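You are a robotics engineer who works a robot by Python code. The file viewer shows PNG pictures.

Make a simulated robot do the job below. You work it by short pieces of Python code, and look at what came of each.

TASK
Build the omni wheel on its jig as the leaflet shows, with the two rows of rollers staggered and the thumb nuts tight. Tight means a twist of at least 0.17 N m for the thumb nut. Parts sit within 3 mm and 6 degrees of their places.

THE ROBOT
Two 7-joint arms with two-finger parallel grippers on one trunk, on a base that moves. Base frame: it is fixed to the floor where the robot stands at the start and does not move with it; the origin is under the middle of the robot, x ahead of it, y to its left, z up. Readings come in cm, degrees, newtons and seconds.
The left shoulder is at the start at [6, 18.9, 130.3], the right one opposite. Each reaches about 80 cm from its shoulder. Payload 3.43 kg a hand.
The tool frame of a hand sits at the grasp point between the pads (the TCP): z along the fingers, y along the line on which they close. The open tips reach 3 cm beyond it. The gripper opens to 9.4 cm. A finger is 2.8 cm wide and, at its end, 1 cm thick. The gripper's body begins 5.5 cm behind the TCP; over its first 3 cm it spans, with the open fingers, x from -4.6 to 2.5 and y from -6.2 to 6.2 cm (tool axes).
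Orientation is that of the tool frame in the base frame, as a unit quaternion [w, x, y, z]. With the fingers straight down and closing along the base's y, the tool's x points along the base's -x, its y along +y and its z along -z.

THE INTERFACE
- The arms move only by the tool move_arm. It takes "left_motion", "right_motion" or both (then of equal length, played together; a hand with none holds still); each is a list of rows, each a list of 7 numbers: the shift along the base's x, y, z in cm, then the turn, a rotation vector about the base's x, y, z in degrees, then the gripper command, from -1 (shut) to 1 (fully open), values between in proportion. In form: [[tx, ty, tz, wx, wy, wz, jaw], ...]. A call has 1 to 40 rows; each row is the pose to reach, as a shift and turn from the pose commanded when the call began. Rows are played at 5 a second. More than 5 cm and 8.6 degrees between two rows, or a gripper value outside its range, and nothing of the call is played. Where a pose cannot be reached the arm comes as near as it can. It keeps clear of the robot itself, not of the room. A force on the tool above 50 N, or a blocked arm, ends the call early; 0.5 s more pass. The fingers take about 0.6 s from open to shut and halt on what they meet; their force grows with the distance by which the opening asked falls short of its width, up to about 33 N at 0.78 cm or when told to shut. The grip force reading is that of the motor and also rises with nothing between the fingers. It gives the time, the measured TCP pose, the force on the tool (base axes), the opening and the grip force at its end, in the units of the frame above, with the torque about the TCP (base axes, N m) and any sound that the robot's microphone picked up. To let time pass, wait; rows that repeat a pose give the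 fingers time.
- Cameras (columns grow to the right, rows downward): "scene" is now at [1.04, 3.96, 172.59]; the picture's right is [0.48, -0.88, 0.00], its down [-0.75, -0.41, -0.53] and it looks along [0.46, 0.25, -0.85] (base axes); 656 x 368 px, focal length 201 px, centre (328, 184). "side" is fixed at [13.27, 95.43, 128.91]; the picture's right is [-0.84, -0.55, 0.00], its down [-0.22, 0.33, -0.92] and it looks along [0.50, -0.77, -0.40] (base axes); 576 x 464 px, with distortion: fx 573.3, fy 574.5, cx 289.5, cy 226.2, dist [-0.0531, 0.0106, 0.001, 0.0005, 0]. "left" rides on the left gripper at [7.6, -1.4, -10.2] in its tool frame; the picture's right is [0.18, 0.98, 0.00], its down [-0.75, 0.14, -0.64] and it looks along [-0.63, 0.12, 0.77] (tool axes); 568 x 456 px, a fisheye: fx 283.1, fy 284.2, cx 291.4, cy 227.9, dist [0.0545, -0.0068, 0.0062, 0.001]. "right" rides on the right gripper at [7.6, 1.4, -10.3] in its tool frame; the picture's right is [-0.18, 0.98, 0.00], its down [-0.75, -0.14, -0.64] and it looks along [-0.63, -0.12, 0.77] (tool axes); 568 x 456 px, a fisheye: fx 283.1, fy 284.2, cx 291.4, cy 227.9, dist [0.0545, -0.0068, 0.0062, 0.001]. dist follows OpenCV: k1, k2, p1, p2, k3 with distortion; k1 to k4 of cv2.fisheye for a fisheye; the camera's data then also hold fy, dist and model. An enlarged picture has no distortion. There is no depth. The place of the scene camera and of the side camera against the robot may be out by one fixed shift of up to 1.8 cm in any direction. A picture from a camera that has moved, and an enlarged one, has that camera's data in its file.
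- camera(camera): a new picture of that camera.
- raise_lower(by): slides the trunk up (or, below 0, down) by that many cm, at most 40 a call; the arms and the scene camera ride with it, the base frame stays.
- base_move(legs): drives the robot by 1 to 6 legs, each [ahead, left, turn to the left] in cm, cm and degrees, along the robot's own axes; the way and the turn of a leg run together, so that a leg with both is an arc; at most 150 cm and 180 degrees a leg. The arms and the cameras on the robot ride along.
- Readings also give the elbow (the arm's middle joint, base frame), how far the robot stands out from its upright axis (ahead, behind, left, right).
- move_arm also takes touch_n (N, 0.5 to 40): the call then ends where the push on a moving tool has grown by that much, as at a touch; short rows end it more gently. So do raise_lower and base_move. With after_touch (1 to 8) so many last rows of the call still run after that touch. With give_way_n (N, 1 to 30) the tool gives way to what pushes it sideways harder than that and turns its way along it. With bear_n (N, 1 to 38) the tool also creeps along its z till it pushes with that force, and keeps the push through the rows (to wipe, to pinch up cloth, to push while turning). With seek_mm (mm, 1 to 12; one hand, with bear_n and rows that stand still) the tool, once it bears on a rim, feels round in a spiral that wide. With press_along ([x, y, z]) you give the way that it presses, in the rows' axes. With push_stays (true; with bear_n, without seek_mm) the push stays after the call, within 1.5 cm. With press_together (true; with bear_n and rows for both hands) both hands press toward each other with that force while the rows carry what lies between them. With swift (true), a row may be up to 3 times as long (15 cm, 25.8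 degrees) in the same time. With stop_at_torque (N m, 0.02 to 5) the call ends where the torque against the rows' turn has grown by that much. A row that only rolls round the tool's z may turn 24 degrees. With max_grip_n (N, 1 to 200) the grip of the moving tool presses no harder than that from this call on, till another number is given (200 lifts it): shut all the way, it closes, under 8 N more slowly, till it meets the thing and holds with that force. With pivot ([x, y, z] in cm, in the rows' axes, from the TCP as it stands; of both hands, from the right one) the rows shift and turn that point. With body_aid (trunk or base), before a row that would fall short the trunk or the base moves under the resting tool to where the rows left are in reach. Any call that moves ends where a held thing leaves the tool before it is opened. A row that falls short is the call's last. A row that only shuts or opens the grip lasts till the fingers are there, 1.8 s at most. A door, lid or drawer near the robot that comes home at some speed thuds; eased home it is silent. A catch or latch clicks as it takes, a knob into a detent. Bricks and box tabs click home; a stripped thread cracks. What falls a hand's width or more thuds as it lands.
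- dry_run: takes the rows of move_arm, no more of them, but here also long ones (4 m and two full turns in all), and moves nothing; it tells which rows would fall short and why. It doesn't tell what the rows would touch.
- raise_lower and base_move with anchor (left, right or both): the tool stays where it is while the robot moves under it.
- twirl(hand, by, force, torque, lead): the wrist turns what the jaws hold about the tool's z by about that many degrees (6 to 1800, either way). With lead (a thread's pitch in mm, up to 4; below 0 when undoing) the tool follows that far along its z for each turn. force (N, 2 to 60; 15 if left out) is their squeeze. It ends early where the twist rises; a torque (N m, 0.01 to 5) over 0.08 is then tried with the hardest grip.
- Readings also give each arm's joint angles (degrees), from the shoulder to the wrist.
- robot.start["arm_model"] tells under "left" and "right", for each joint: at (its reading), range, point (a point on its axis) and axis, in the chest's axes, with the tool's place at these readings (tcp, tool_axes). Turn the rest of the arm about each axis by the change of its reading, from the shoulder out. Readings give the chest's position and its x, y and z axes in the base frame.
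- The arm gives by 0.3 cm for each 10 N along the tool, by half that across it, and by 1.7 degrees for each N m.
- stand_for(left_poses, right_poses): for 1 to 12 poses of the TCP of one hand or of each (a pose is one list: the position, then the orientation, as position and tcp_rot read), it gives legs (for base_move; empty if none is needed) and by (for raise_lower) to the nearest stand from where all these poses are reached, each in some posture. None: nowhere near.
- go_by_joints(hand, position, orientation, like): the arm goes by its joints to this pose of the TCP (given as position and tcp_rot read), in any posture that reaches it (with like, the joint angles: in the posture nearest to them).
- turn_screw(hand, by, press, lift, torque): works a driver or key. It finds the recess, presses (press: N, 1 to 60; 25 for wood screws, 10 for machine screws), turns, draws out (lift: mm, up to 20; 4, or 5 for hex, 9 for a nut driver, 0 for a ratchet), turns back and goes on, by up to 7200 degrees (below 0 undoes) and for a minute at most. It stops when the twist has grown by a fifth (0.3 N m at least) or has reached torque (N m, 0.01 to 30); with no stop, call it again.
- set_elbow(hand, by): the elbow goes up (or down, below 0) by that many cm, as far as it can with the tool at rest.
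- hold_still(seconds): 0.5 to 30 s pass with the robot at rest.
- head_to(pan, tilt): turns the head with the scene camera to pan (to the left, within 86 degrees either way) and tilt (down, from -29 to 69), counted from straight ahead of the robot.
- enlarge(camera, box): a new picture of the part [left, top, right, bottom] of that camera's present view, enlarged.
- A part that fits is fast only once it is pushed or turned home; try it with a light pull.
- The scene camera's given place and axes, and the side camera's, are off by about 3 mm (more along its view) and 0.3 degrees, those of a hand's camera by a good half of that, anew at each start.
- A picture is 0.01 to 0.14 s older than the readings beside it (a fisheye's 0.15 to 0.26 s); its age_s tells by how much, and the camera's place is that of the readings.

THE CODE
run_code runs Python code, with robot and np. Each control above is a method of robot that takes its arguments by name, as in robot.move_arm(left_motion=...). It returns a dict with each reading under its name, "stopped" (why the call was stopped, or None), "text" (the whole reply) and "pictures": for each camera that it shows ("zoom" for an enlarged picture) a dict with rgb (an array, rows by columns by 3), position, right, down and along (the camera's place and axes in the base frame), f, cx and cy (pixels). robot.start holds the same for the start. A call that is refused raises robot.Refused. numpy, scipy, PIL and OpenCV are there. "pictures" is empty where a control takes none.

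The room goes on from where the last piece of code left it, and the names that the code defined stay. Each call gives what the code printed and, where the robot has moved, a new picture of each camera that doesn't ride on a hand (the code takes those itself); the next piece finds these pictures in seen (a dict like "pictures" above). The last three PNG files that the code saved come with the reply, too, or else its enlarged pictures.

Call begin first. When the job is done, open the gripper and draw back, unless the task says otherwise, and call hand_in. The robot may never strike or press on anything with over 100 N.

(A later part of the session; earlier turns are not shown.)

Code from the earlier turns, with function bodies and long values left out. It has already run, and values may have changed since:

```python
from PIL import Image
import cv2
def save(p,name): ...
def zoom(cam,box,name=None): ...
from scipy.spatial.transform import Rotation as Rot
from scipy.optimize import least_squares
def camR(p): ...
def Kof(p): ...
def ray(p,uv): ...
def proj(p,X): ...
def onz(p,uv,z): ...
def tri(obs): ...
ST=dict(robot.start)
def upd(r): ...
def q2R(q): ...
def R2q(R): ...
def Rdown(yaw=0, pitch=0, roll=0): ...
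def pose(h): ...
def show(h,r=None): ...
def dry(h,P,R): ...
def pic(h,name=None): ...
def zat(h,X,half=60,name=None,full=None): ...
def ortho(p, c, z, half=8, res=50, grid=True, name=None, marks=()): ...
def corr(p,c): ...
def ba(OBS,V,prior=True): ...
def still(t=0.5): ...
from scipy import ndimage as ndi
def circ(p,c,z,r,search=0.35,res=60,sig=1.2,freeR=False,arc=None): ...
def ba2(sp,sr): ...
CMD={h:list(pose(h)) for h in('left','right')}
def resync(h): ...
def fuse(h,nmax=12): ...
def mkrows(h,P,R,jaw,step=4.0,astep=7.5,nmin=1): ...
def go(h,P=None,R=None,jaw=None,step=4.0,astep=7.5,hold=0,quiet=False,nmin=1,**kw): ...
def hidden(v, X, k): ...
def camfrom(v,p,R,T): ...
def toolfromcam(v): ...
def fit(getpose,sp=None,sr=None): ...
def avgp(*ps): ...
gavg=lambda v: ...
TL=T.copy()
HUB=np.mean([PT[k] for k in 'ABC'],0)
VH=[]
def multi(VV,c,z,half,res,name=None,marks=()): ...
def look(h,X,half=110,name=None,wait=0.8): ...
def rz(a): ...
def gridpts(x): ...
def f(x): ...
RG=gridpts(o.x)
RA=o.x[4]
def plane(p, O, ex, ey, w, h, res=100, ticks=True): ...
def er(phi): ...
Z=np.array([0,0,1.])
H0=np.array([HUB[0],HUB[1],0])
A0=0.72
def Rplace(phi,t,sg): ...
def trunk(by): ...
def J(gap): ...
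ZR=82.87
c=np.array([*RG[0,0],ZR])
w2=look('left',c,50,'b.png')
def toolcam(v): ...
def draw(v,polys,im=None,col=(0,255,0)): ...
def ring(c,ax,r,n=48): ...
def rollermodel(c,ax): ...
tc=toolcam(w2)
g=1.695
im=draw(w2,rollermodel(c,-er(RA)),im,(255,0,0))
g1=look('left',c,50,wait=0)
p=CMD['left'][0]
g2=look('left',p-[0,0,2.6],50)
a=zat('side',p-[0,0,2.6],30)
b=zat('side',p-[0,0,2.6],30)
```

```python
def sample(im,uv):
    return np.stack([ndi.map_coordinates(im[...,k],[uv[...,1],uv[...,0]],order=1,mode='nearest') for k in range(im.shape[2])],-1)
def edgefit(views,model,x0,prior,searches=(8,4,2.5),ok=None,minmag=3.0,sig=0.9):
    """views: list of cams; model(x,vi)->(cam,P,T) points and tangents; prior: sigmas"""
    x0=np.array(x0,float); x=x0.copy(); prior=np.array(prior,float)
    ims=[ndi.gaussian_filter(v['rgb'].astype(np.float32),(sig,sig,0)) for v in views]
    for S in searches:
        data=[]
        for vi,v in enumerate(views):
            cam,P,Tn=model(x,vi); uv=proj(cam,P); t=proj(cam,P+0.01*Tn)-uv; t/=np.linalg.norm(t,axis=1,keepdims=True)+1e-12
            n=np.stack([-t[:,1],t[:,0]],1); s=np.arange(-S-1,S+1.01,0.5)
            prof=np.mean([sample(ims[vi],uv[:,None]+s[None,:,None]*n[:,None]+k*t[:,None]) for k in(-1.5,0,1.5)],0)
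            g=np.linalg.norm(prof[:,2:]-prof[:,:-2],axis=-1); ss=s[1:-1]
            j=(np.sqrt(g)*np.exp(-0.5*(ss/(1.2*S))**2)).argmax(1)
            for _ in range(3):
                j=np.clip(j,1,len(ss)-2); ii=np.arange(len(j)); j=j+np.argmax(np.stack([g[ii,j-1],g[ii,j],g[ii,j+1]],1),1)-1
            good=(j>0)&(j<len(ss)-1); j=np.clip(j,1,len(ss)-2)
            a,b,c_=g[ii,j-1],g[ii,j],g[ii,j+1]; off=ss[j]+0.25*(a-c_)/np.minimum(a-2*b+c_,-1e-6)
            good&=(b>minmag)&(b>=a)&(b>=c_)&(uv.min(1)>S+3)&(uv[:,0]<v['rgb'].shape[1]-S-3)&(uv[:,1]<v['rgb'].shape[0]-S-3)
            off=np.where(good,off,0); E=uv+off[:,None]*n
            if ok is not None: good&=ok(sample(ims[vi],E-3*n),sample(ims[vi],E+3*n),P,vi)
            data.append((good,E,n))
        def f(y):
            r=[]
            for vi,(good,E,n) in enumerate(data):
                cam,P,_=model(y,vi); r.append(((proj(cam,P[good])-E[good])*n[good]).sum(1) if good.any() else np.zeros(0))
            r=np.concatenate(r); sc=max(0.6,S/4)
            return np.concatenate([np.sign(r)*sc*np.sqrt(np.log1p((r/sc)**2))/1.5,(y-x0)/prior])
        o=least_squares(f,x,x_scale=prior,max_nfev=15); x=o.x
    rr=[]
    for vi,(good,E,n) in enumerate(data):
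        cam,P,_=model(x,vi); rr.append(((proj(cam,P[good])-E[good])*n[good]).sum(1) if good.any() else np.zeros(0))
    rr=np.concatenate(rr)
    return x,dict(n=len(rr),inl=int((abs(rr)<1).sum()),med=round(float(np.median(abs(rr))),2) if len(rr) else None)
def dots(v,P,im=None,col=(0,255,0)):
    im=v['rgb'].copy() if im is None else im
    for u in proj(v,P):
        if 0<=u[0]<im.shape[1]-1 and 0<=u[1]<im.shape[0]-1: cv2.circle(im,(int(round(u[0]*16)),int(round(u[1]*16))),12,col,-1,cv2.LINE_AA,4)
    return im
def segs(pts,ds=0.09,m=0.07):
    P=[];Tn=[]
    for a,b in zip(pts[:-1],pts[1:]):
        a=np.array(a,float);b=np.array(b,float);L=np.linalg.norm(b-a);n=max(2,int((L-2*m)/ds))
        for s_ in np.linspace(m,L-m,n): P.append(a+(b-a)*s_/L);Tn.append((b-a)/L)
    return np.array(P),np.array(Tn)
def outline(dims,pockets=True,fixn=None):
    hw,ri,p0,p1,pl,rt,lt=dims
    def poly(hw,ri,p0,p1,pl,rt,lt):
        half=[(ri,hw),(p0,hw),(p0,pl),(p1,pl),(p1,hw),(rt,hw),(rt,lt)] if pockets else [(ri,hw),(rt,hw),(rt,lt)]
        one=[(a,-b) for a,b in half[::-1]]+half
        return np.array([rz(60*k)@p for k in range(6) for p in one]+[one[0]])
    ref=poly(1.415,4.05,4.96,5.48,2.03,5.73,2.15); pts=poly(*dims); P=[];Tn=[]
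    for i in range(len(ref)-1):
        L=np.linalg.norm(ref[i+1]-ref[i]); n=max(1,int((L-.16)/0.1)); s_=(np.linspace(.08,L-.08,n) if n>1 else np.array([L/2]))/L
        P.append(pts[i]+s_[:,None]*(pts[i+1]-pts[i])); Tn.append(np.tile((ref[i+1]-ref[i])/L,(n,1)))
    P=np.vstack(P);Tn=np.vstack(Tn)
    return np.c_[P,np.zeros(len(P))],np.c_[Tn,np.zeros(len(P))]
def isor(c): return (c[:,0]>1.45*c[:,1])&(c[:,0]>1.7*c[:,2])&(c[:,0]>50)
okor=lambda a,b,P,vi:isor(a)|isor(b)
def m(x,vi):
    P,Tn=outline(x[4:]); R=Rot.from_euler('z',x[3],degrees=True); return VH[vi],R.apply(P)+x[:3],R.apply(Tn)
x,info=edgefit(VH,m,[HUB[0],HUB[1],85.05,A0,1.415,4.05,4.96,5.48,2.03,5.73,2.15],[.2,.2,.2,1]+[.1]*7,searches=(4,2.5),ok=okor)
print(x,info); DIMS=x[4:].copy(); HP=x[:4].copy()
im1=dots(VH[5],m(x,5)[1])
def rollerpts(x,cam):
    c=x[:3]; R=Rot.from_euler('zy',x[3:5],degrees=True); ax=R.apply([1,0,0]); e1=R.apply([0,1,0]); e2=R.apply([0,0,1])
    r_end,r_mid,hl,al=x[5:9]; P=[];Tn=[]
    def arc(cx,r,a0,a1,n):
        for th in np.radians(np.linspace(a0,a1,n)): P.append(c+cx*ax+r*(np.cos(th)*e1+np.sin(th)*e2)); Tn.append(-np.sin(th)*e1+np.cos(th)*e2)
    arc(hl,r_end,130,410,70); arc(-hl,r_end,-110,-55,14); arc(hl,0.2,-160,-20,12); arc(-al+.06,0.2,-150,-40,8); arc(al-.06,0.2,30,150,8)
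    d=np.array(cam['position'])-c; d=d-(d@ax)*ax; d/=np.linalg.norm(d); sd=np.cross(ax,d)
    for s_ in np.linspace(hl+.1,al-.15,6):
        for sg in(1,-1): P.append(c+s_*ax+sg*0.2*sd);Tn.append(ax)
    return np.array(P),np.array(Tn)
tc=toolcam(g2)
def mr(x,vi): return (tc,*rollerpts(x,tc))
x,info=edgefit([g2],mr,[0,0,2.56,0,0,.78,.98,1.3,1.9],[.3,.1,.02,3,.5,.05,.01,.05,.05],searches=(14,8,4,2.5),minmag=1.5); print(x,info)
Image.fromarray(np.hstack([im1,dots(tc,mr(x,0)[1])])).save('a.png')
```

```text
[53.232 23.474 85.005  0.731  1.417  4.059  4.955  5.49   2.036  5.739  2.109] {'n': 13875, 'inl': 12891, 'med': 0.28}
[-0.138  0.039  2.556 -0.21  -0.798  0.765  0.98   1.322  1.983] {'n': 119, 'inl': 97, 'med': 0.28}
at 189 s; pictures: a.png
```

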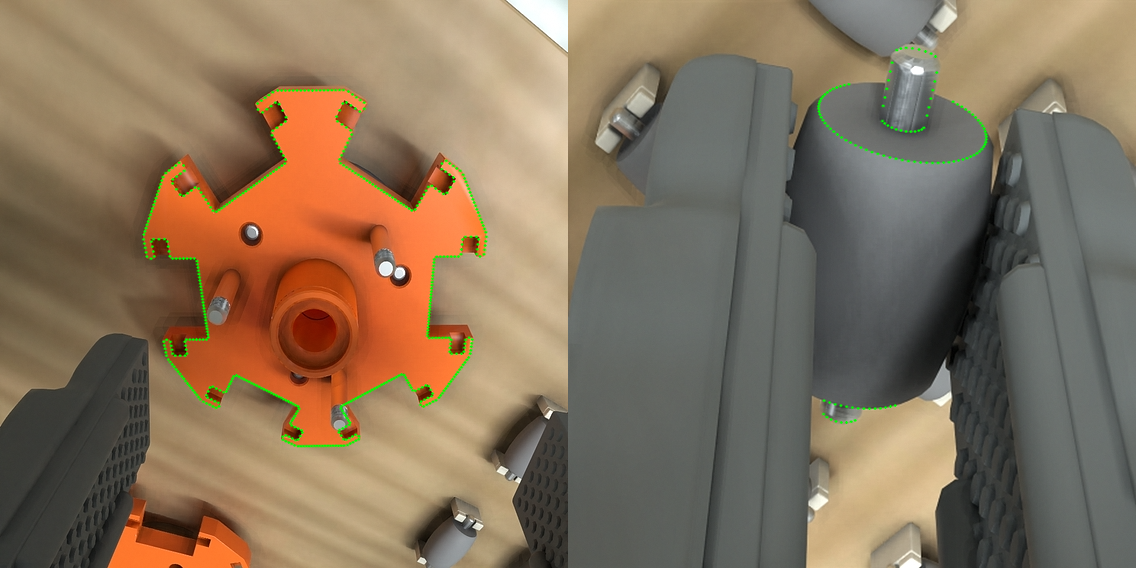

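```python
RDIM=x[5:9].copy(); RIN=x[:5].copy()
PL=HP.copy()   # x,y,ztop,angle of the plate that takes the rollers
def pocket(k,PL_=None):
    q=PL if PL_ is None else PL_
    phi=q[3]+60*k; return np.array([q[0],q[1],q[2]])+5.222*er(phi),phi
def fitroller(v,z0=2.56,x0=0):
    tc=toolcam(v)
    def mr(x,vi): return (tc,*rollerpts(np.r_[x,RDIM],tc))
    x,info=edgefit([v],mr,[x0,0.03,z0,0,0],[.3,.1,.06,3,.7],searches=(14,8,4,2.5),minmag=1.5)
    return x,info,dots(tc,mr(x,0)[1])
def fithand(v,q=None,zs=0.04):
    q=PL if q is None else q
    P,Tn=outline(DIMS); R=Rot.from_euler('z',q[3],degrees=True); P=R.apply(P)+q[:3]; Tn=R.apply(Tn)
    def mm(x,vi): return camfrom(v,v['P']+x[:3],Rot.from_rotvec(x[3:],degrees=True)*v['R'],TL),P,Tn
    x,info=edgefit([v],mm,np.zeros(6),[.08,.08,zs,.12,.12,.12],searches=(7,4,2.5),ok=okor)
    return v['P']+x[:3],Rot.from_rotvec(x[3:],degrees=True)*v['R'],x,info,dots(mm(x,0)[0],P)
def goC(C,R,off,**kw): return go('left',np.array(C)-R.apply(off),R,**kw)
def measure(k,name='a.png'):
    Pk,phi=pocket(k)
    v=look('left',0.6*Pk+0.4*PL[:3],100)
    P,R,dx,info,im=fithand(v)
    u=look('left',CMD['left'][0]+CMD['left'][1].apply([0,0,2.6]),50,wait=0)
    x,info2,im2=fitroller(u,RIN[2],RIN[0])
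    C=P+R.apply(x[:3]); ax=R.apply(Rot.from_euler('zy',x[3:5],degrees=True).apply([1,0,0])); ax*=np.sign(ax@er(phi+90))
    e=C-Pk; print('hand fix',dx,info,'roller',x,info2)
    print('roller-pocket: radial %.3f tang %.3f up %.3f; yaw %.2f pitch %.2f'%(e@er(phi),e@er(phi+90),e[2],np.degrees(-ax@er(phi)),np.degrees(ax[2])))
    if name: Image.fromarray(np.hstack([im,im2])).save(name)
    return e,ax,x
def approach(k,t,sg):
    Pk,phi=pocket(k); R=Rplace(phi,t,sg)
    goC(Pk+2.5*er(phi)+[0,0,92.5-Pk[2]],R,RIN[:3],quiet=True)
    goC(Pk+0.8*er(phi)+2.5*Z,R,RIN[:3],step=2,quiet=True)
    goC(Pk+1.1*Z,R,RIN[:3],step=1,hold=1,touch_n=4)
go('left',[50,36,98],Rdown(30),quiet=True)
approach(2,22,1)
e,ax,x=measure(2)
zat('side',pocket(2)[0]+Z,35,'b.png');
```

```text
left p [49.95 28.7  88.46] ypr [ 30.62  -0.01 -22.25] F [-0.5, 0.1, -0.9] M [0.02, 0.04, 0.01] gap 1.88 g 7.6 stop: None t 195.2
hand fix [-0.056 -0.001  0.005  0.043  0.011 -0.073] {'n': 286, 'inl': 259, 'med': 0.2} roller [-0.119  0.035  2.555 -0.209 -0.754] {'n': 118, 'inl': 88, 'med': 0.3}
roller-pocket: radial -0.015 tang 0.109 up 1.088; yaw 0.33 pitch -0.64
at 196 s; pictures: scene, side, a.png, b.png
```

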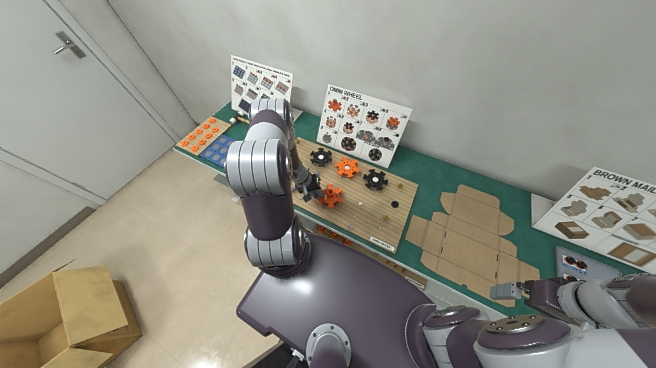

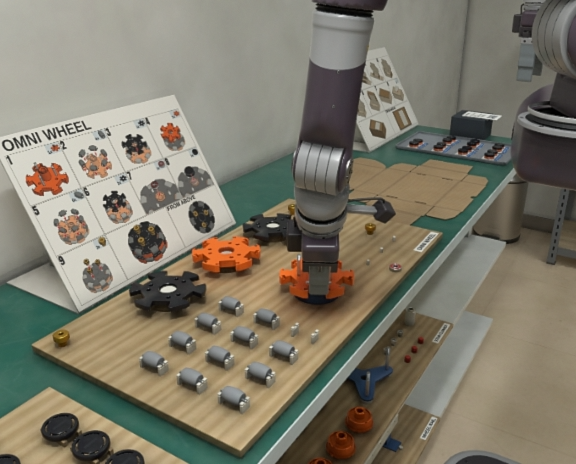

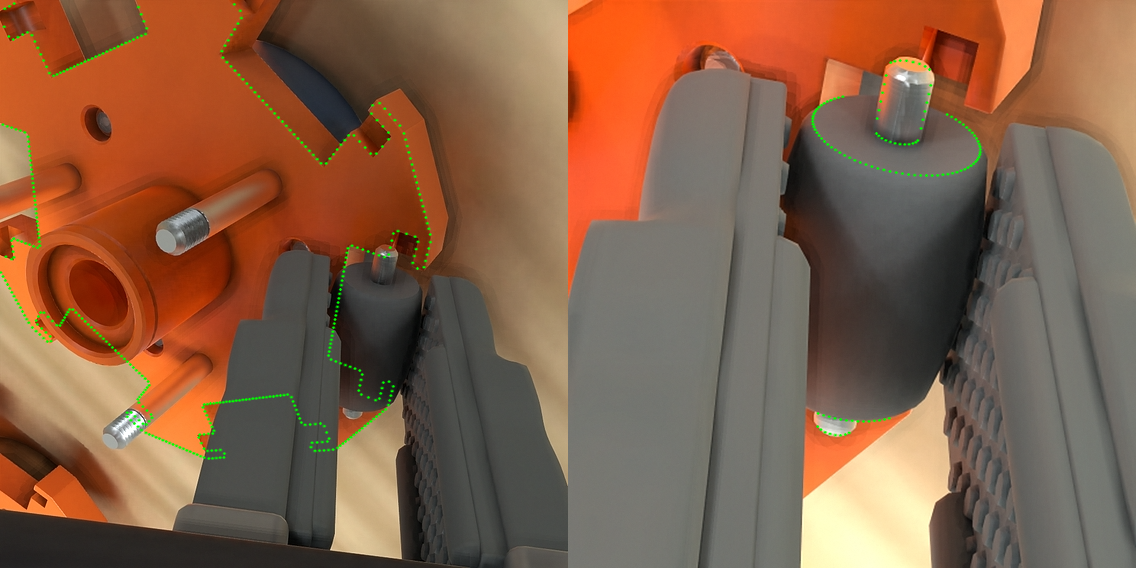

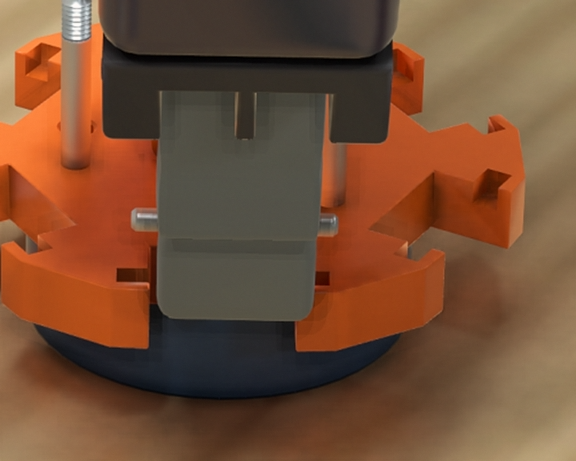

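```python
Pk,phi=pocket(2)
go('left',CMD['left'][0]-[e[0]*.85,e[1]*.85,0],None,hold=1,quiet=True)
go('left',CMD['left'][0]-[0,0,e[2]-0.05],None,step=0.25,hold=2,touch_n=3)
e,ax,x=measure(2); show('left')
zat('side',pocket(2)[0]+Z,35,'b.png');
```

```text
left p [50.   28.59 87.49] ypr [ 30.62  -0.01 -22.25] F [-0.4, 0.1, 0.0] M [0.0, -0.01, 0.01] gap 1.88 g 7.8 stop: None t 198.0
hand fix [-0.021  0.005 -0.025  0.069  0.02  -0.182] {'n': 301, 'inl': 256, 'med': 0.22} roller [-0.11   0.036  2.533 -0.201 -0.758] {'n': 115, 'inl': 81, 'med': 0.38}
roller-pocket: radial -0.006 tang 0.034 up 0.100; yaw 0.17 pitch -0.65
left p [50.   28.59 87.5 ] ypr [ 30.62  -0.01 -22.25] F [0.4, -0.1, -0.1] M [0.01, 0.0, -0.03] gap 1.88 g 7.4 stop: None t 198.8
at 199 s; pictures: scene, side, a.png, b.png
```

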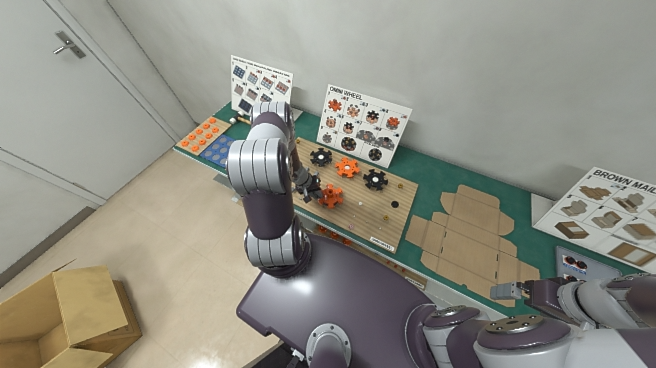

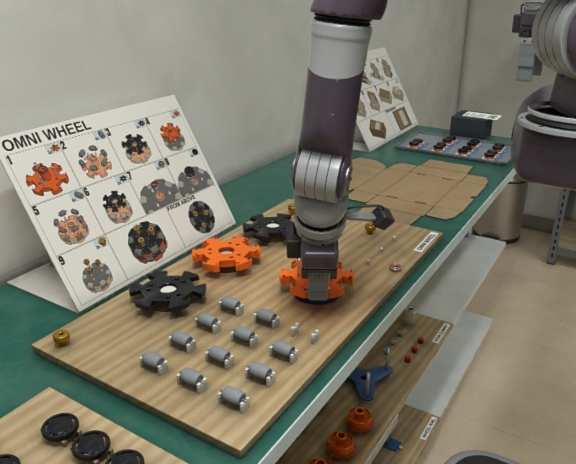

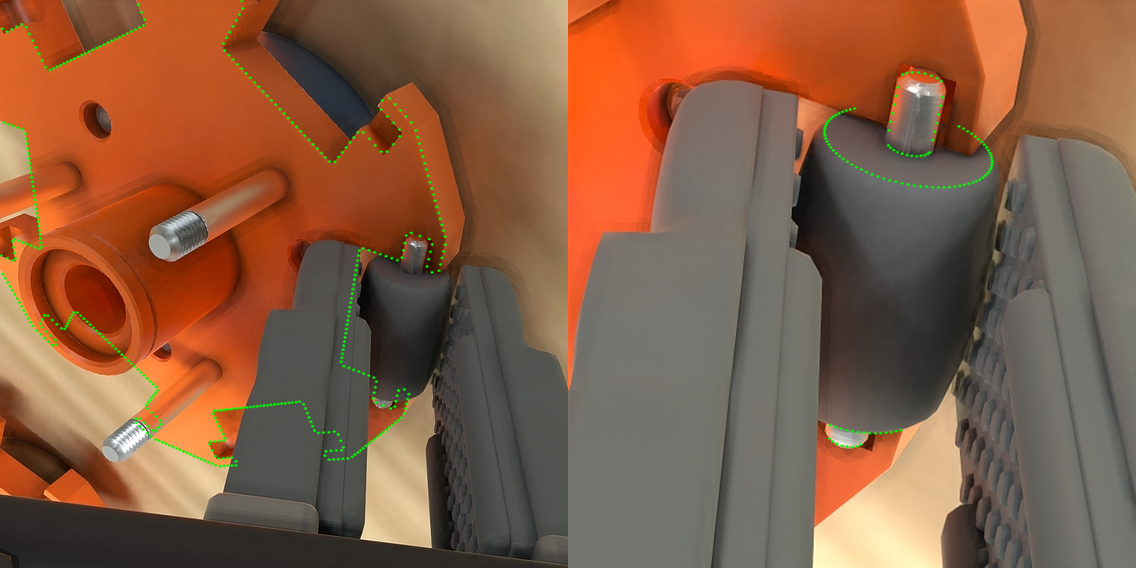

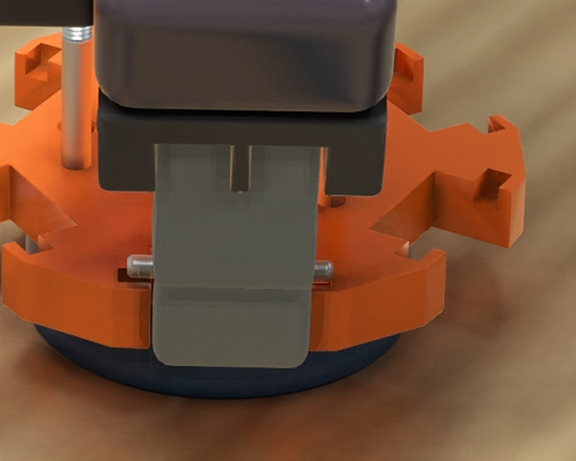

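```python
tc=toolcam(g2)
x,info=edgefit([g2],mr,[-.06,0.03,2.45,0,0,.76,.98,1.31,1.96],[.3,.1,.01,3,.3,.05,.01,.05,.05],searches=(8,4,2.5),minmag=1.5); print(x,info)
RDIM=x[5:9].copy(); RIN=x[:5].copy()
go('left',CMD['left'][0]-0.09*er(phi+90),None,hold=1,quiet=True)
go('left',CMD['left'][0]-[0,0,0.15],None,step=0.08,hold=2,touch_n=3)
e,ax,x=measure(2); show('left')
zat('side',pocket(2)[0],30,'b.png');
```

```text
[-0.075  0.026  2.45  -0.278 -0.35   0.756  0.98   1.316  1.979] {'n': 120, 'inl': 98, 'med': 0.49}
left p [50.08 28.69 87.41] ypr [ 30.62  -0.01 -22.25] F [0.2, 0.3, -0.6] M [0.02, -0.03, -0.03] gap 1.88 g 7.6 stop: stopped in row 3 (left hand): the force on the tool changed by as much as was asked; the commanded pose now lies on the row's line, as far along as the tool got t 200.7
hand fix [-0.048  0.02  -0.015  0.063  0.033 -0.185] {'n': 297, 'inl': 253, 'med': 0.23} roller [-0.052  0.021  2.439 -0.262 -0.394] {'n': 117, 'inl': 89, 'med': 0.46}
roller-pocket: radial 0.028 tang 0.002 up 0.091; yaw 0.07 pitch -0.29
left p [50.08 28.69 87.41] ypr [ 30.62  -0.01 -22.25] F [0.7, 0.1, -0.5] M [0.0, -0.02, 0.01] gap 1.88 g 6.6 stop: None t 201.5
at 201 s; pictures: scene, side, a.png, b.png
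```

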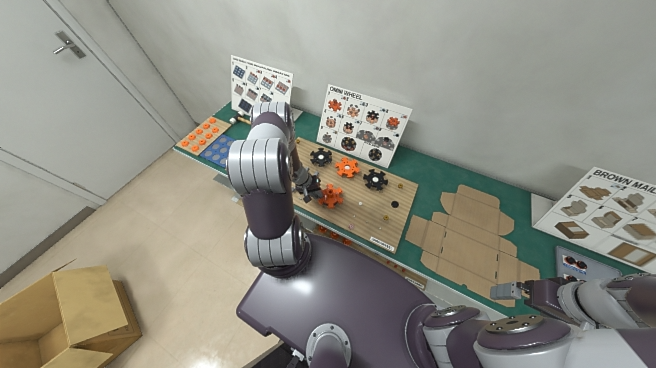

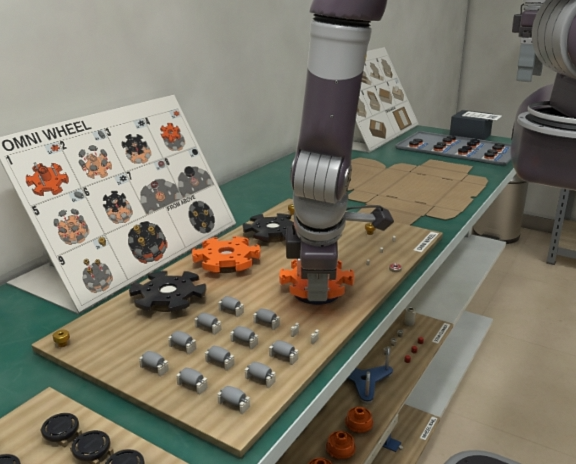

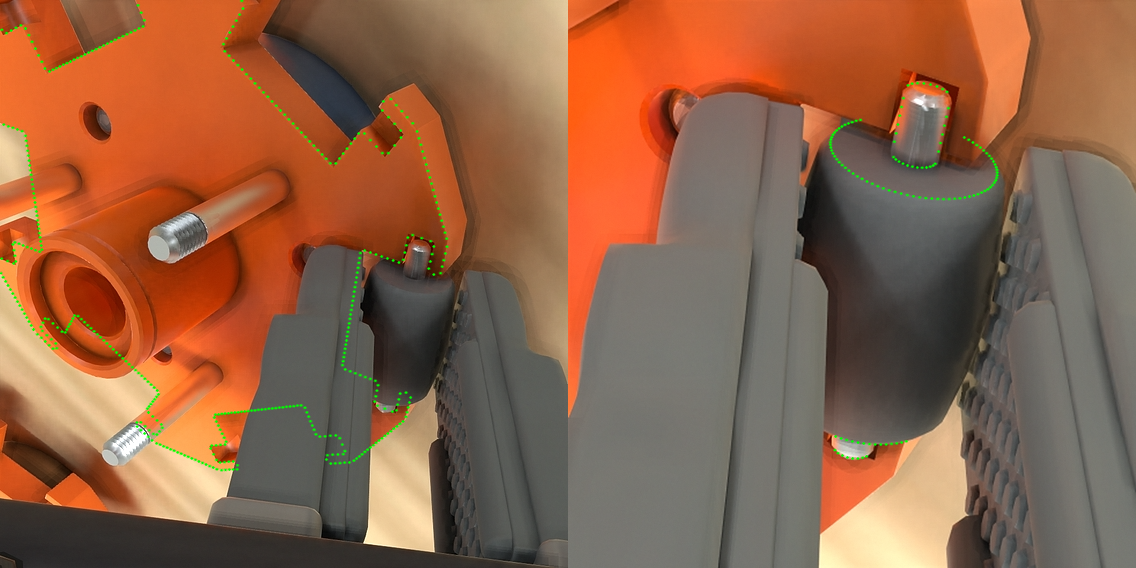

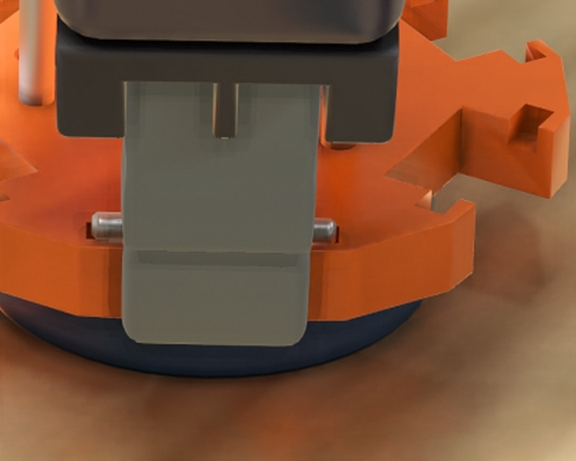

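```python
def release_roller(k,gap=2.4,shift=0.0):
    Pk,phi=pocket(k); R=CMD['left'][1]; y=R.apply([0,1,0]); y*=np.sign(y@er(phi))
    go('left',CMD['left'][0]+shift*y,None,jaw=J(gap),hold=3,quiet=True); still(.5); show('left')
    u=look('left',CMD['left'][0]+R.apply([0,0,2.6]),50,wait=0)
    go('left',CMD['left'][0]-R.apply([0,0,2.0]),None,step=0.5,quiet=True)
    go('left',CMD['left'][0]-R.apply([0,0,2.0])+2*Z,None,step=2,hold=1,quiet=True)
    v=look('left',Pk,50)
    ax=er(phi+90); ax=ax*np.sign(ax@R.apply([1,0,0]))
    Image.fromarray(np.hstack([u['rgb'],draw(v,[ring(Pk-0.3*Z+RDIM[2]*ax,ax,RDIM[0]),ring(Pk-0.3*Z+1.9*ax,ax,.2)])])).save('a.png')
release_roller(2)
zat('side',pocket(2)[0],30,'b.png');
```

```text
left p [50.17 28.85 87.3 ] ypr [ 30.6    0.13 -22.33] F [-0.7, -0.5, -0.4] M [-0.03, -0.02, 0.01] gap 2.39 g 0.0 stop: None t 202.9
at 206 s; pictures: scene, side, a.png, b.png
```

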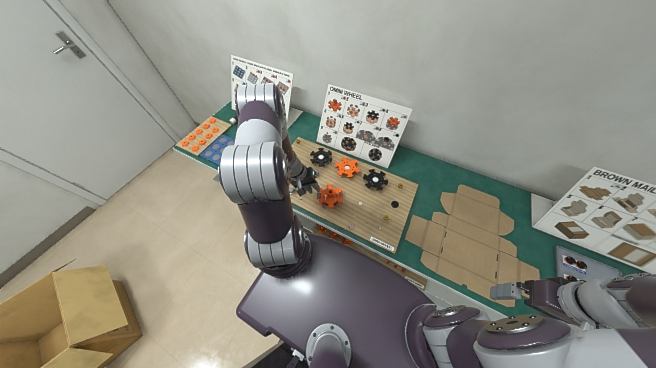

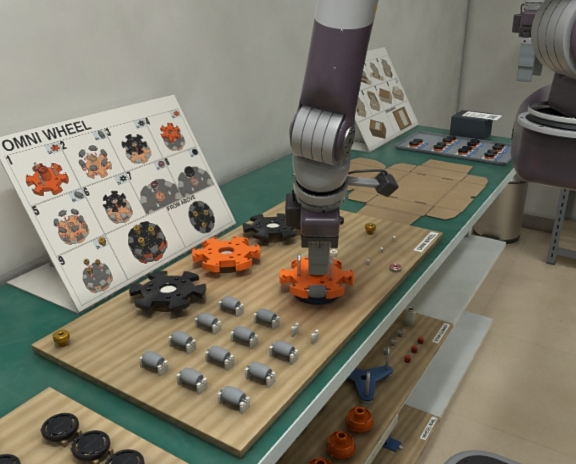

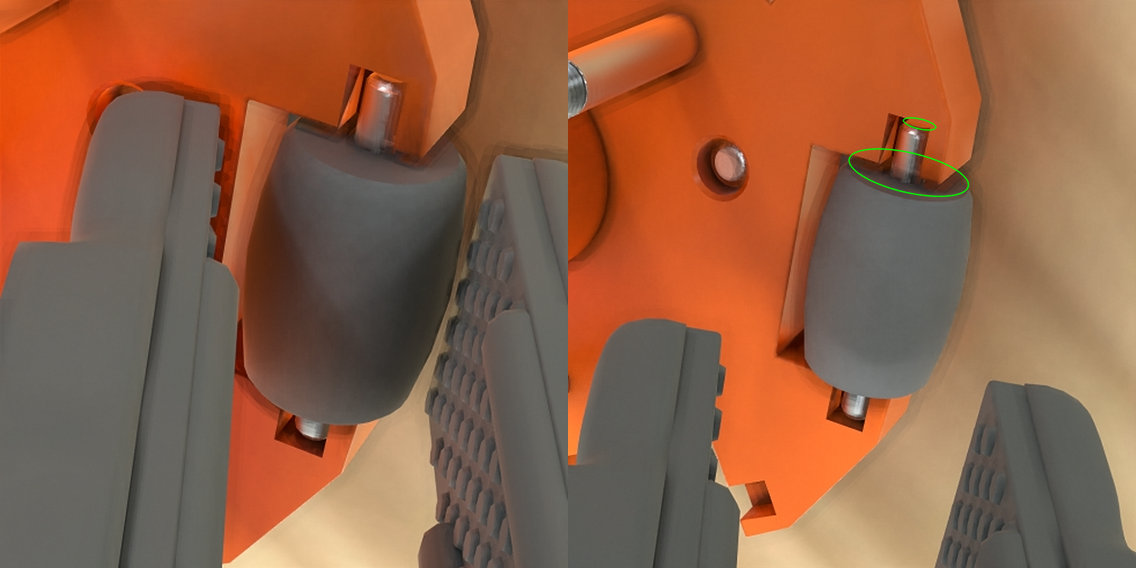

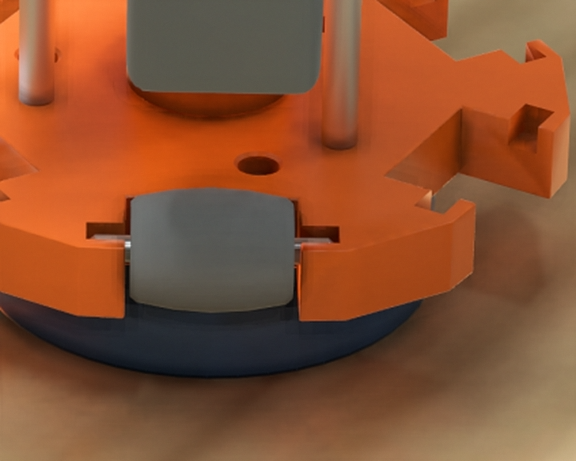

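```python
ZR=83.02
def pick_roller(i,j):
    global RIN
    c=np.array([*RG[i,j],ZR])
    p=CMD['left'][0]
    if p[2]<95: go('left',[p[0],p[1],95],None,quiet=True)
    go('left',[c[0],c[1],95],Rdown(RA),jaw=J(3.3),hold=1,quiet=True); still(.5); fuse('left')
    go('left',c+[0,0,5],Rdown(RA),hold=1,quiet=True); still(.5); fuse('left')
    r=go('left',c+[0,0,2.54],Rdown(RA),step=1,hold=1,touch_n=4,quiet=True)
    assert not r['stopped']
    still(.5); fuse('left')
    go('left',None,None,jaw=-1,hold=2,max_grip_n=8,quiet=True); still(.5)
    go('left',c+[0,0,4.5],None,step=.7,quiet=True)
    go('left',c+[0,0,13],None,hold=1)
    assert 1.75<ST['left_finger_gap']<2.0
    u=look('left',CMD['left'][0]-[0,0,2.6],50,wait=.5)
    RIN,info,im=fitroller(u,2.53,0); print('in hand',RIN,info)
    return im
def align(k,tol=0.035,n=3):
    for it in range(n):
        e,ax,x=measure(k); Pk,phi=pocket(k)
        if np.hypot(e[0],e[1])<tol: break
        go('left',CMD['left'][0]-[e[0],e[1],0],None,hold=1,quiet=True)
    return e,ax
pick_roller(1,0)
approach(1,32,1)
e,ax=align(1)
zat('side',pocket(1)[0]+Z,35,'b.png');
```

```text
left p [54.56 35.83 95.96] ypr [ 0.46 -0.11 -0.12] F [0.2, 0.8, -0.5] M [-0.03, -0.02, 0.01] gap 1.86 g 8.6 stop: None t 217.4
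in hand [-0.016 -0.013  2.538 -0.407 -2.013] {'n': 110, 'inl': 65, 'med': 0.77}
['left hand out of reach, approached as far as the arm can: row 6 (row 6: joint 6 at its end (1 is at the shoulder); short by 0.8 cm and 6.0 degrees)']
left p [56.38 29.11 88.38] ypr [-29.44  -0.39 -32.08] F [0.2, 0.4, 0.7] M [0.0, 0.0, 0.01] gap 1.86 g 8.1 stop: None t 221.8
hand fix [-0.016 -0.034 -0.068  0.154 -0.077  0.079] {'n': 331, 'inl': 288, 'med': 0.25} roller [-0.023 -0.009  2.552 -0.299 -2.347] {'n': 122, 'inl': 67, 'med': 0.89}
roller-pocket: radial -0.151 tang -0.015 up 1.082; yaw 1.50 pitch -2.14
hand fix [ 0.009  0.025 -0.033  0.154 -0.046  0.084] {'n': 335, 'inl': 301, 'med': 0.24} roller [-0.028 -0.012  2.565 -0.251 -2.295] {'n': 121, 'inl': 61, 'med': 0.94}
roller-pocket: radial 0.021 tang 0.007 up 1.085; yaw 1.42 pitch -2.14
at 224 s; pictures: scene, side, a.png, b.png
```

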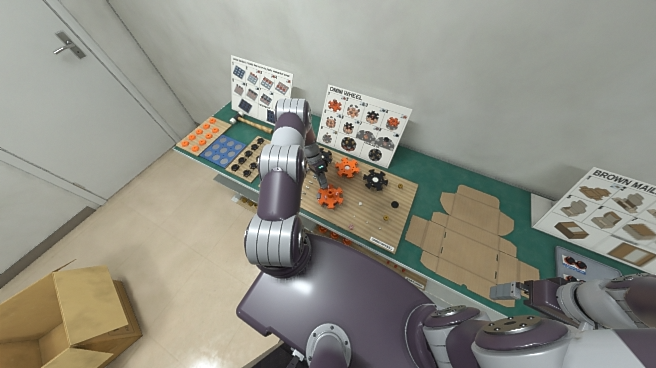

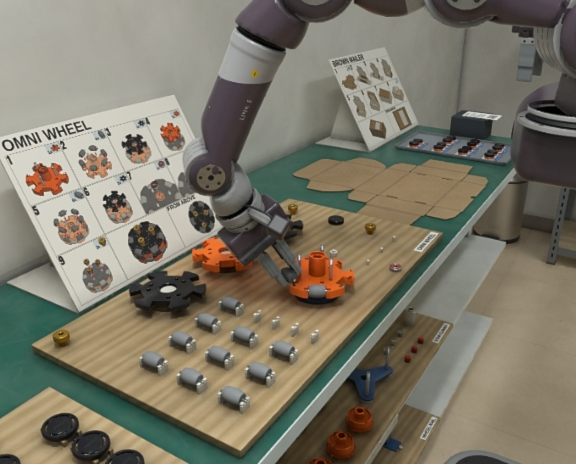

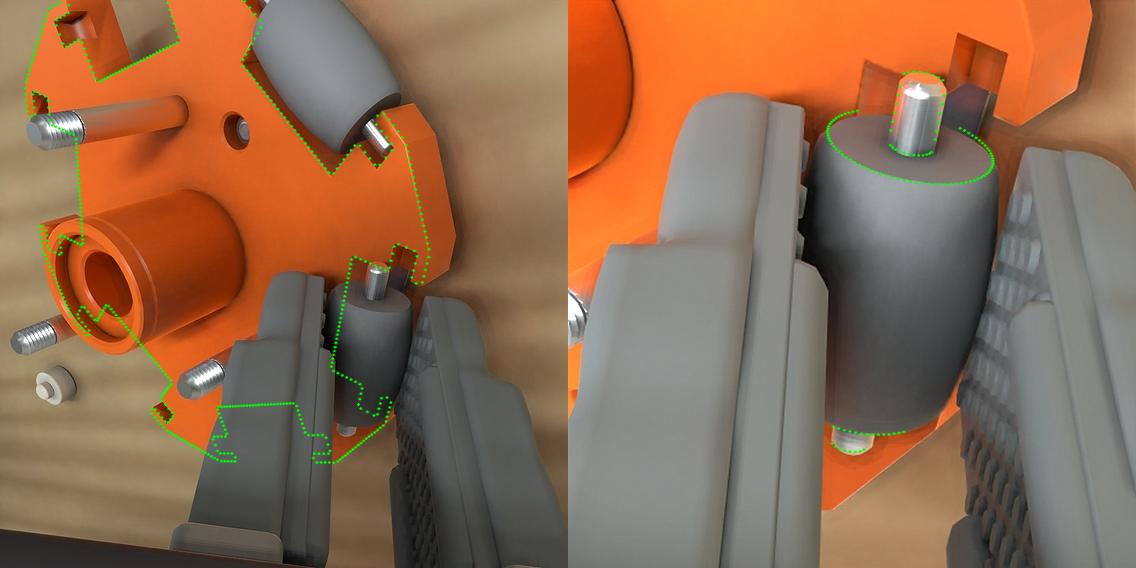

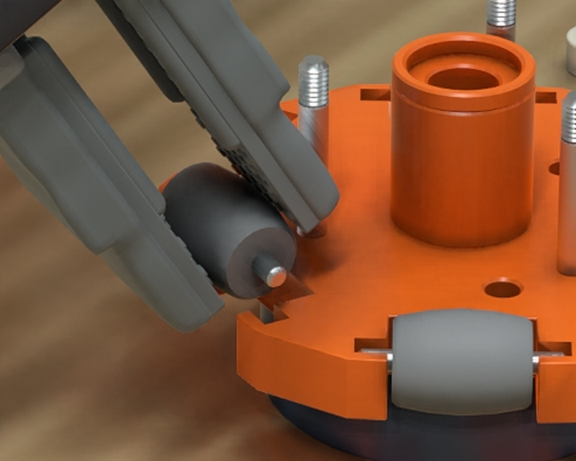

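```python
def fitroller(v,z0=2.53,x0=0,yp=(0,0)):
    tc=toolcam(v)
    def mr(x,vi): return (tc,*rollerpts(np.r_[x,RDIM],tc))
    best=None
    for dp in (0,-4,4):
        x,info=edgefit([v],mr,[x0,0.02,z0,yp[0],yp[1]+dp],[.3,.1,.1,3,4],searches=(14,8,4,2.5),minmag=1.5)
        if best is None or info['inl']>best[1]['inl']: best=(x,info)
    x,info=best
    return x,info,dots(tc,mr(x,0)[1])
e,ax,x=measure(1)
u=look('left',CMD['left'][0]+CMD['left'][1].apply([0,0,2.6]),50,wait=0)
for z0 in(2.4,2.53,2.65): print(fitroller(u,z0)[:2])
print(fitroller(g2)[:2])
Image.fromarray(cv2.resize(fitroller(u)[2][40:500,180:480],None,fx=2,fy=2)).save('b.png')
```

```text
hand fix [ 0.019  0.028 -0.034  0.157 -0.042  0.086] {'n': 335, 'inl': 302, 'med': 0.25} roller [-0.124  0.016  2.69  -0.377 -4.029] {'n': 118, 'inl': 85, 'med': 0.38}
roller-pocket: radial -0.023 tang -0.089 up 0.963; yaw 2.44 pitch -3.55
(array([-0.115,  0.013,  2.672, -0.369, -4.001]), {'n': 119, 'inl': 84, 'med': 0.43})
(array([-0.125,  0.016,  2.692, -0.373, -4.013]), {'n': 118, 'inl': 86, 'med': 0.39})
(array([-0.134,  0.019,  2.71 , -0.366, -4.011]), {'n': 118, 'inl': 91, 'med': 0.43})
(array([-0.086,  0.027,  2.465, -0.211, -0.624]), {'n': 120, 'inl': 100, 'med': 0.36})
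at 225 s; pictures: scene, side, a.png, b.png
```

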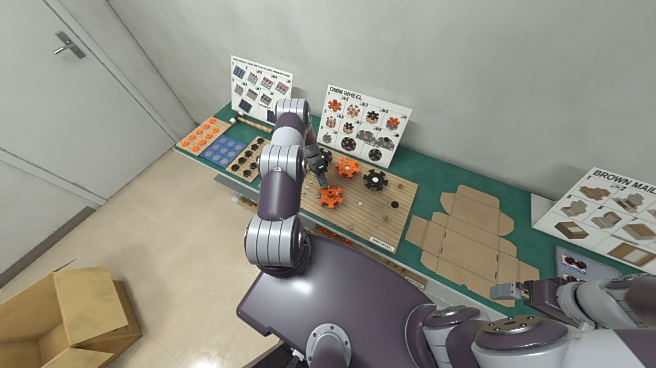

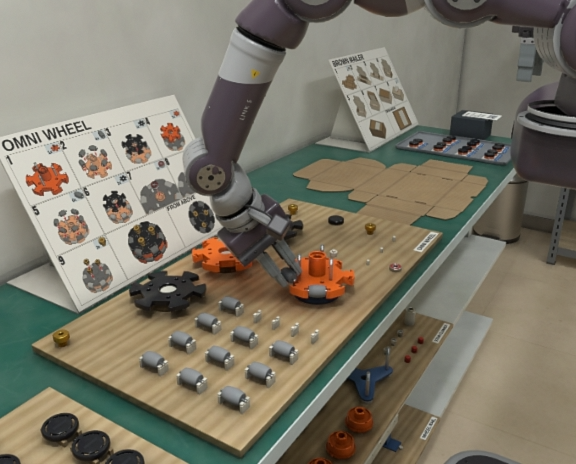

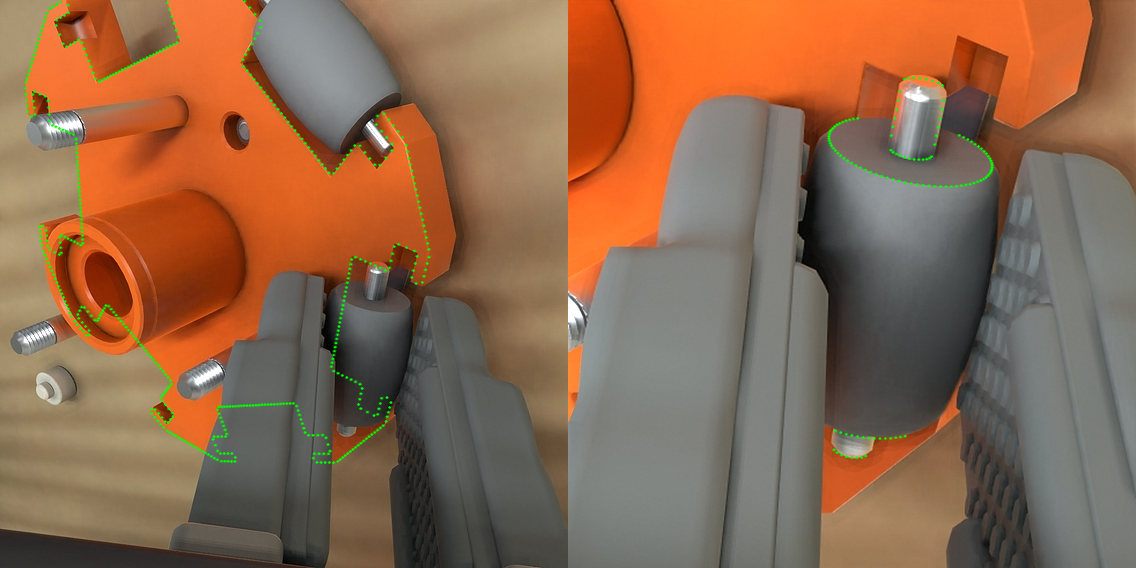

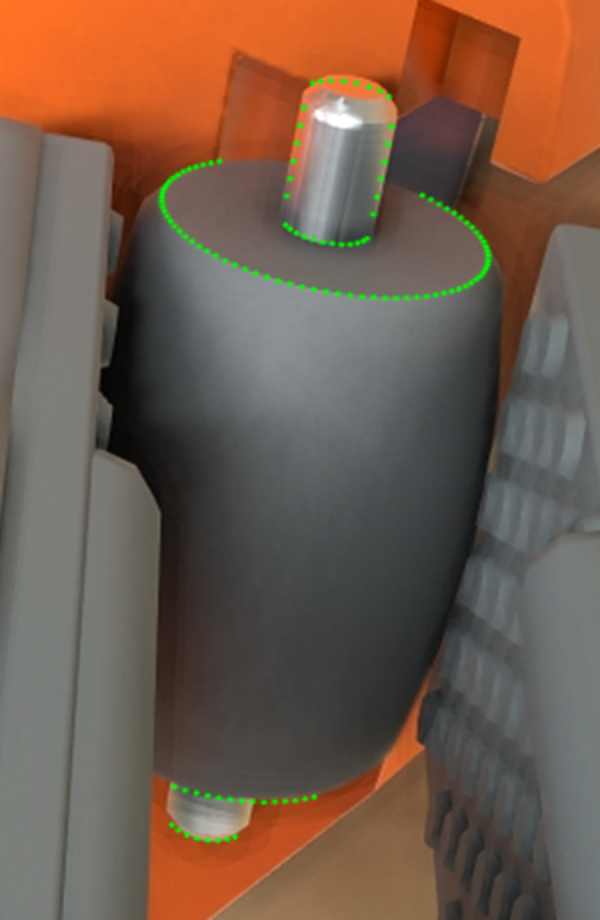

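```python
import inspect
def rollerpts(x,cam):
    c=x[:3]; R=Rot.from_euler('zy',x[3:5],degrees=True); ax=R.apply([1,0,0]); e1=R.apply([0,1,0]); e2=R.apply([0,0,1])
    r_end,ra,hl,al=x[5:9]; P=[];Tn=[]
    def arc(cx,r,a0,a1,n):
        for th in np.radians(np.linspace(a0,a1,n)): P.append(c+cx*ax+r*(np.cos(th)*e1+np.sin(th)*e2)); Tn.append(-np.sin(th)*e1+np.cos(th)*e2)
    arc(hl,r_end,130,410,70); arc(-hl,r_end,-105,-55,16); arc(hl,ra,-160,-20,12); arc(-al+.06,ra,-140,-50,8); arc(al,ra-.06,40,140,8)
    d=np.array(cam['position'])-c; d=d-(d@ax)*ax; d/=np.linalg.norm(d); sd=np.cross(ax,d)
    for s_ in np.linspace(hl+.1,al-.15,6):
        for sg in(1,-1): P.append(c+s_*ax+sg*ra*sd);Tn.append(ax)
    return np.array(P),np.array(Tn)
tc=toolcam(g2)
x,info=edgefit([g2],mr,[-.07,0.03,2.45,0,0,.756,.215,1.31,1.98],[.3,.1,.005,3,.3,.05,.03,.05,.05],searches=(6,4,2.5),minmag=1.5); print(x,info)
RDIM=x[5:9].copy()
def align(k,tol=0.035,n=4,rot=True):
    global RIN
    for it in range(n):
        e,ax,x=measure(k); Pk,phi=pocket(k); RIN=x
        w=np.cross(ax,er(phi+90)); ang=np.degrees(np.linalg.norm(w))
        if np.hypot(e[0],e[1])<tol and (ang<0.9 or not rot): break
        p,R=CMD['left']; C=p+R.apply(x[:3])-[e[0],e[1],0]
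        R2=Rot.from_rotvec(w)*R if (rot and ang>=0.9) else R
        goC(C,R2,x[:3],hold=1,quiet=True,nmin=2)
    return e,ax
e,ax=align(1)
go('left',CMD['left'][0]-[0,0,e[2]-0.35],None,step=0.25,hold=2,touch_n=3)
e,ax,x=measure(1); show('left')
zat('side',pocket(1)[0]+Z*.3,30,'b.png');
```

```text
[-0.075  0.026  2.45  -0.288 -0.353  0.756  0.215  1.317  1.964] {'n': 123, 'inl': 112, 'med': 0.4}
hand fix [ 0.028  0.031 -0.035  0.155 -0.04   0.09 ] {'n': 333, 'inl': 299, 'med': 0.25} roller [-0.125  0.016  2.688 -0.37  -4.087] {'n': 123, 'inl': 108, 'med': 0.21}
roller-pocket: radial -0.022 tang -0.091 up 0.964; yaw 2.47 pitch -3.61
hand fix [-0.04  -0.054 -0.1    0.139 -0.225  0.17 ] {'n': 321, 'inl': 282, 'med': 0.24} roller [-0.13   0.017  2.701 -0.364 -4.066] {'n': 123, 'inl': 109, 'med': 0.2}
roller-pocket: radial -0.083 tang 0.003 up 0.918; yaw 0.57 pitch -0.76
hand fix [-0.085 -0.024 -0.034  0.023 -0.22   0.143] {'n': 330, 'inl': 290, 'med': 0.31} roller [-0.131  0.016  2.705 -0.345 -4.047] {'n': 122, 'inl': 107, 'med': 0.25}
roller-pocket: radial -0.182 tang 0.133 up 0.908; yaw 0.07 pitch -0.29
hand fix [-0.076 -0.047 -0.103  0.125 -0.245  0.096] {'n': 323, 'inl': 278, 'med': 0.24} roller [-0.126  0.019  2.69  -0.372 -4.07 ] {'n': 123, 'inl': 111, 'med': 0.29}
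roller-pocket: radial -0.161 tang 0.135 up 0.864; yaw 0.09 pitch -0.29
left p [56.62 29.19 87.83] ypr [-31.53   2.99 -31.08] F [-0.6, 1.1, 0.8] M [0.02, 0.01, -0.02] gap 1.86 g 8.0 stop: stopped in row 4 (left hand): the force on the tool changed by as much as was asked; the commanded pose now lies on the row's line, as far along as the tool got t 232.7
hand fix [-0.093 -0.088 -0.016  0.091  0.02   0.259] {'n': 320, 'inl': 288, 'med': 0.24} roller [-0.168  0.037  2.763  1.955 -3.388] {'n': 84, 'inl': 55, 'med': 0.75}
roller-pocket: radial -0.137 tang -0.087 up 0.435; yaw -1.92 pitch -0.83
left p [56.62 29.19 87.83] ypr [-31.53   2.99 -31.08] F [-0.2, -0.1, 0.7] M [0.01, 0.0, -0.01] gap 1.86 g 8.2 stop: None t 233.5
at 234 s; pictures: scene, side, a.png, b.png
```

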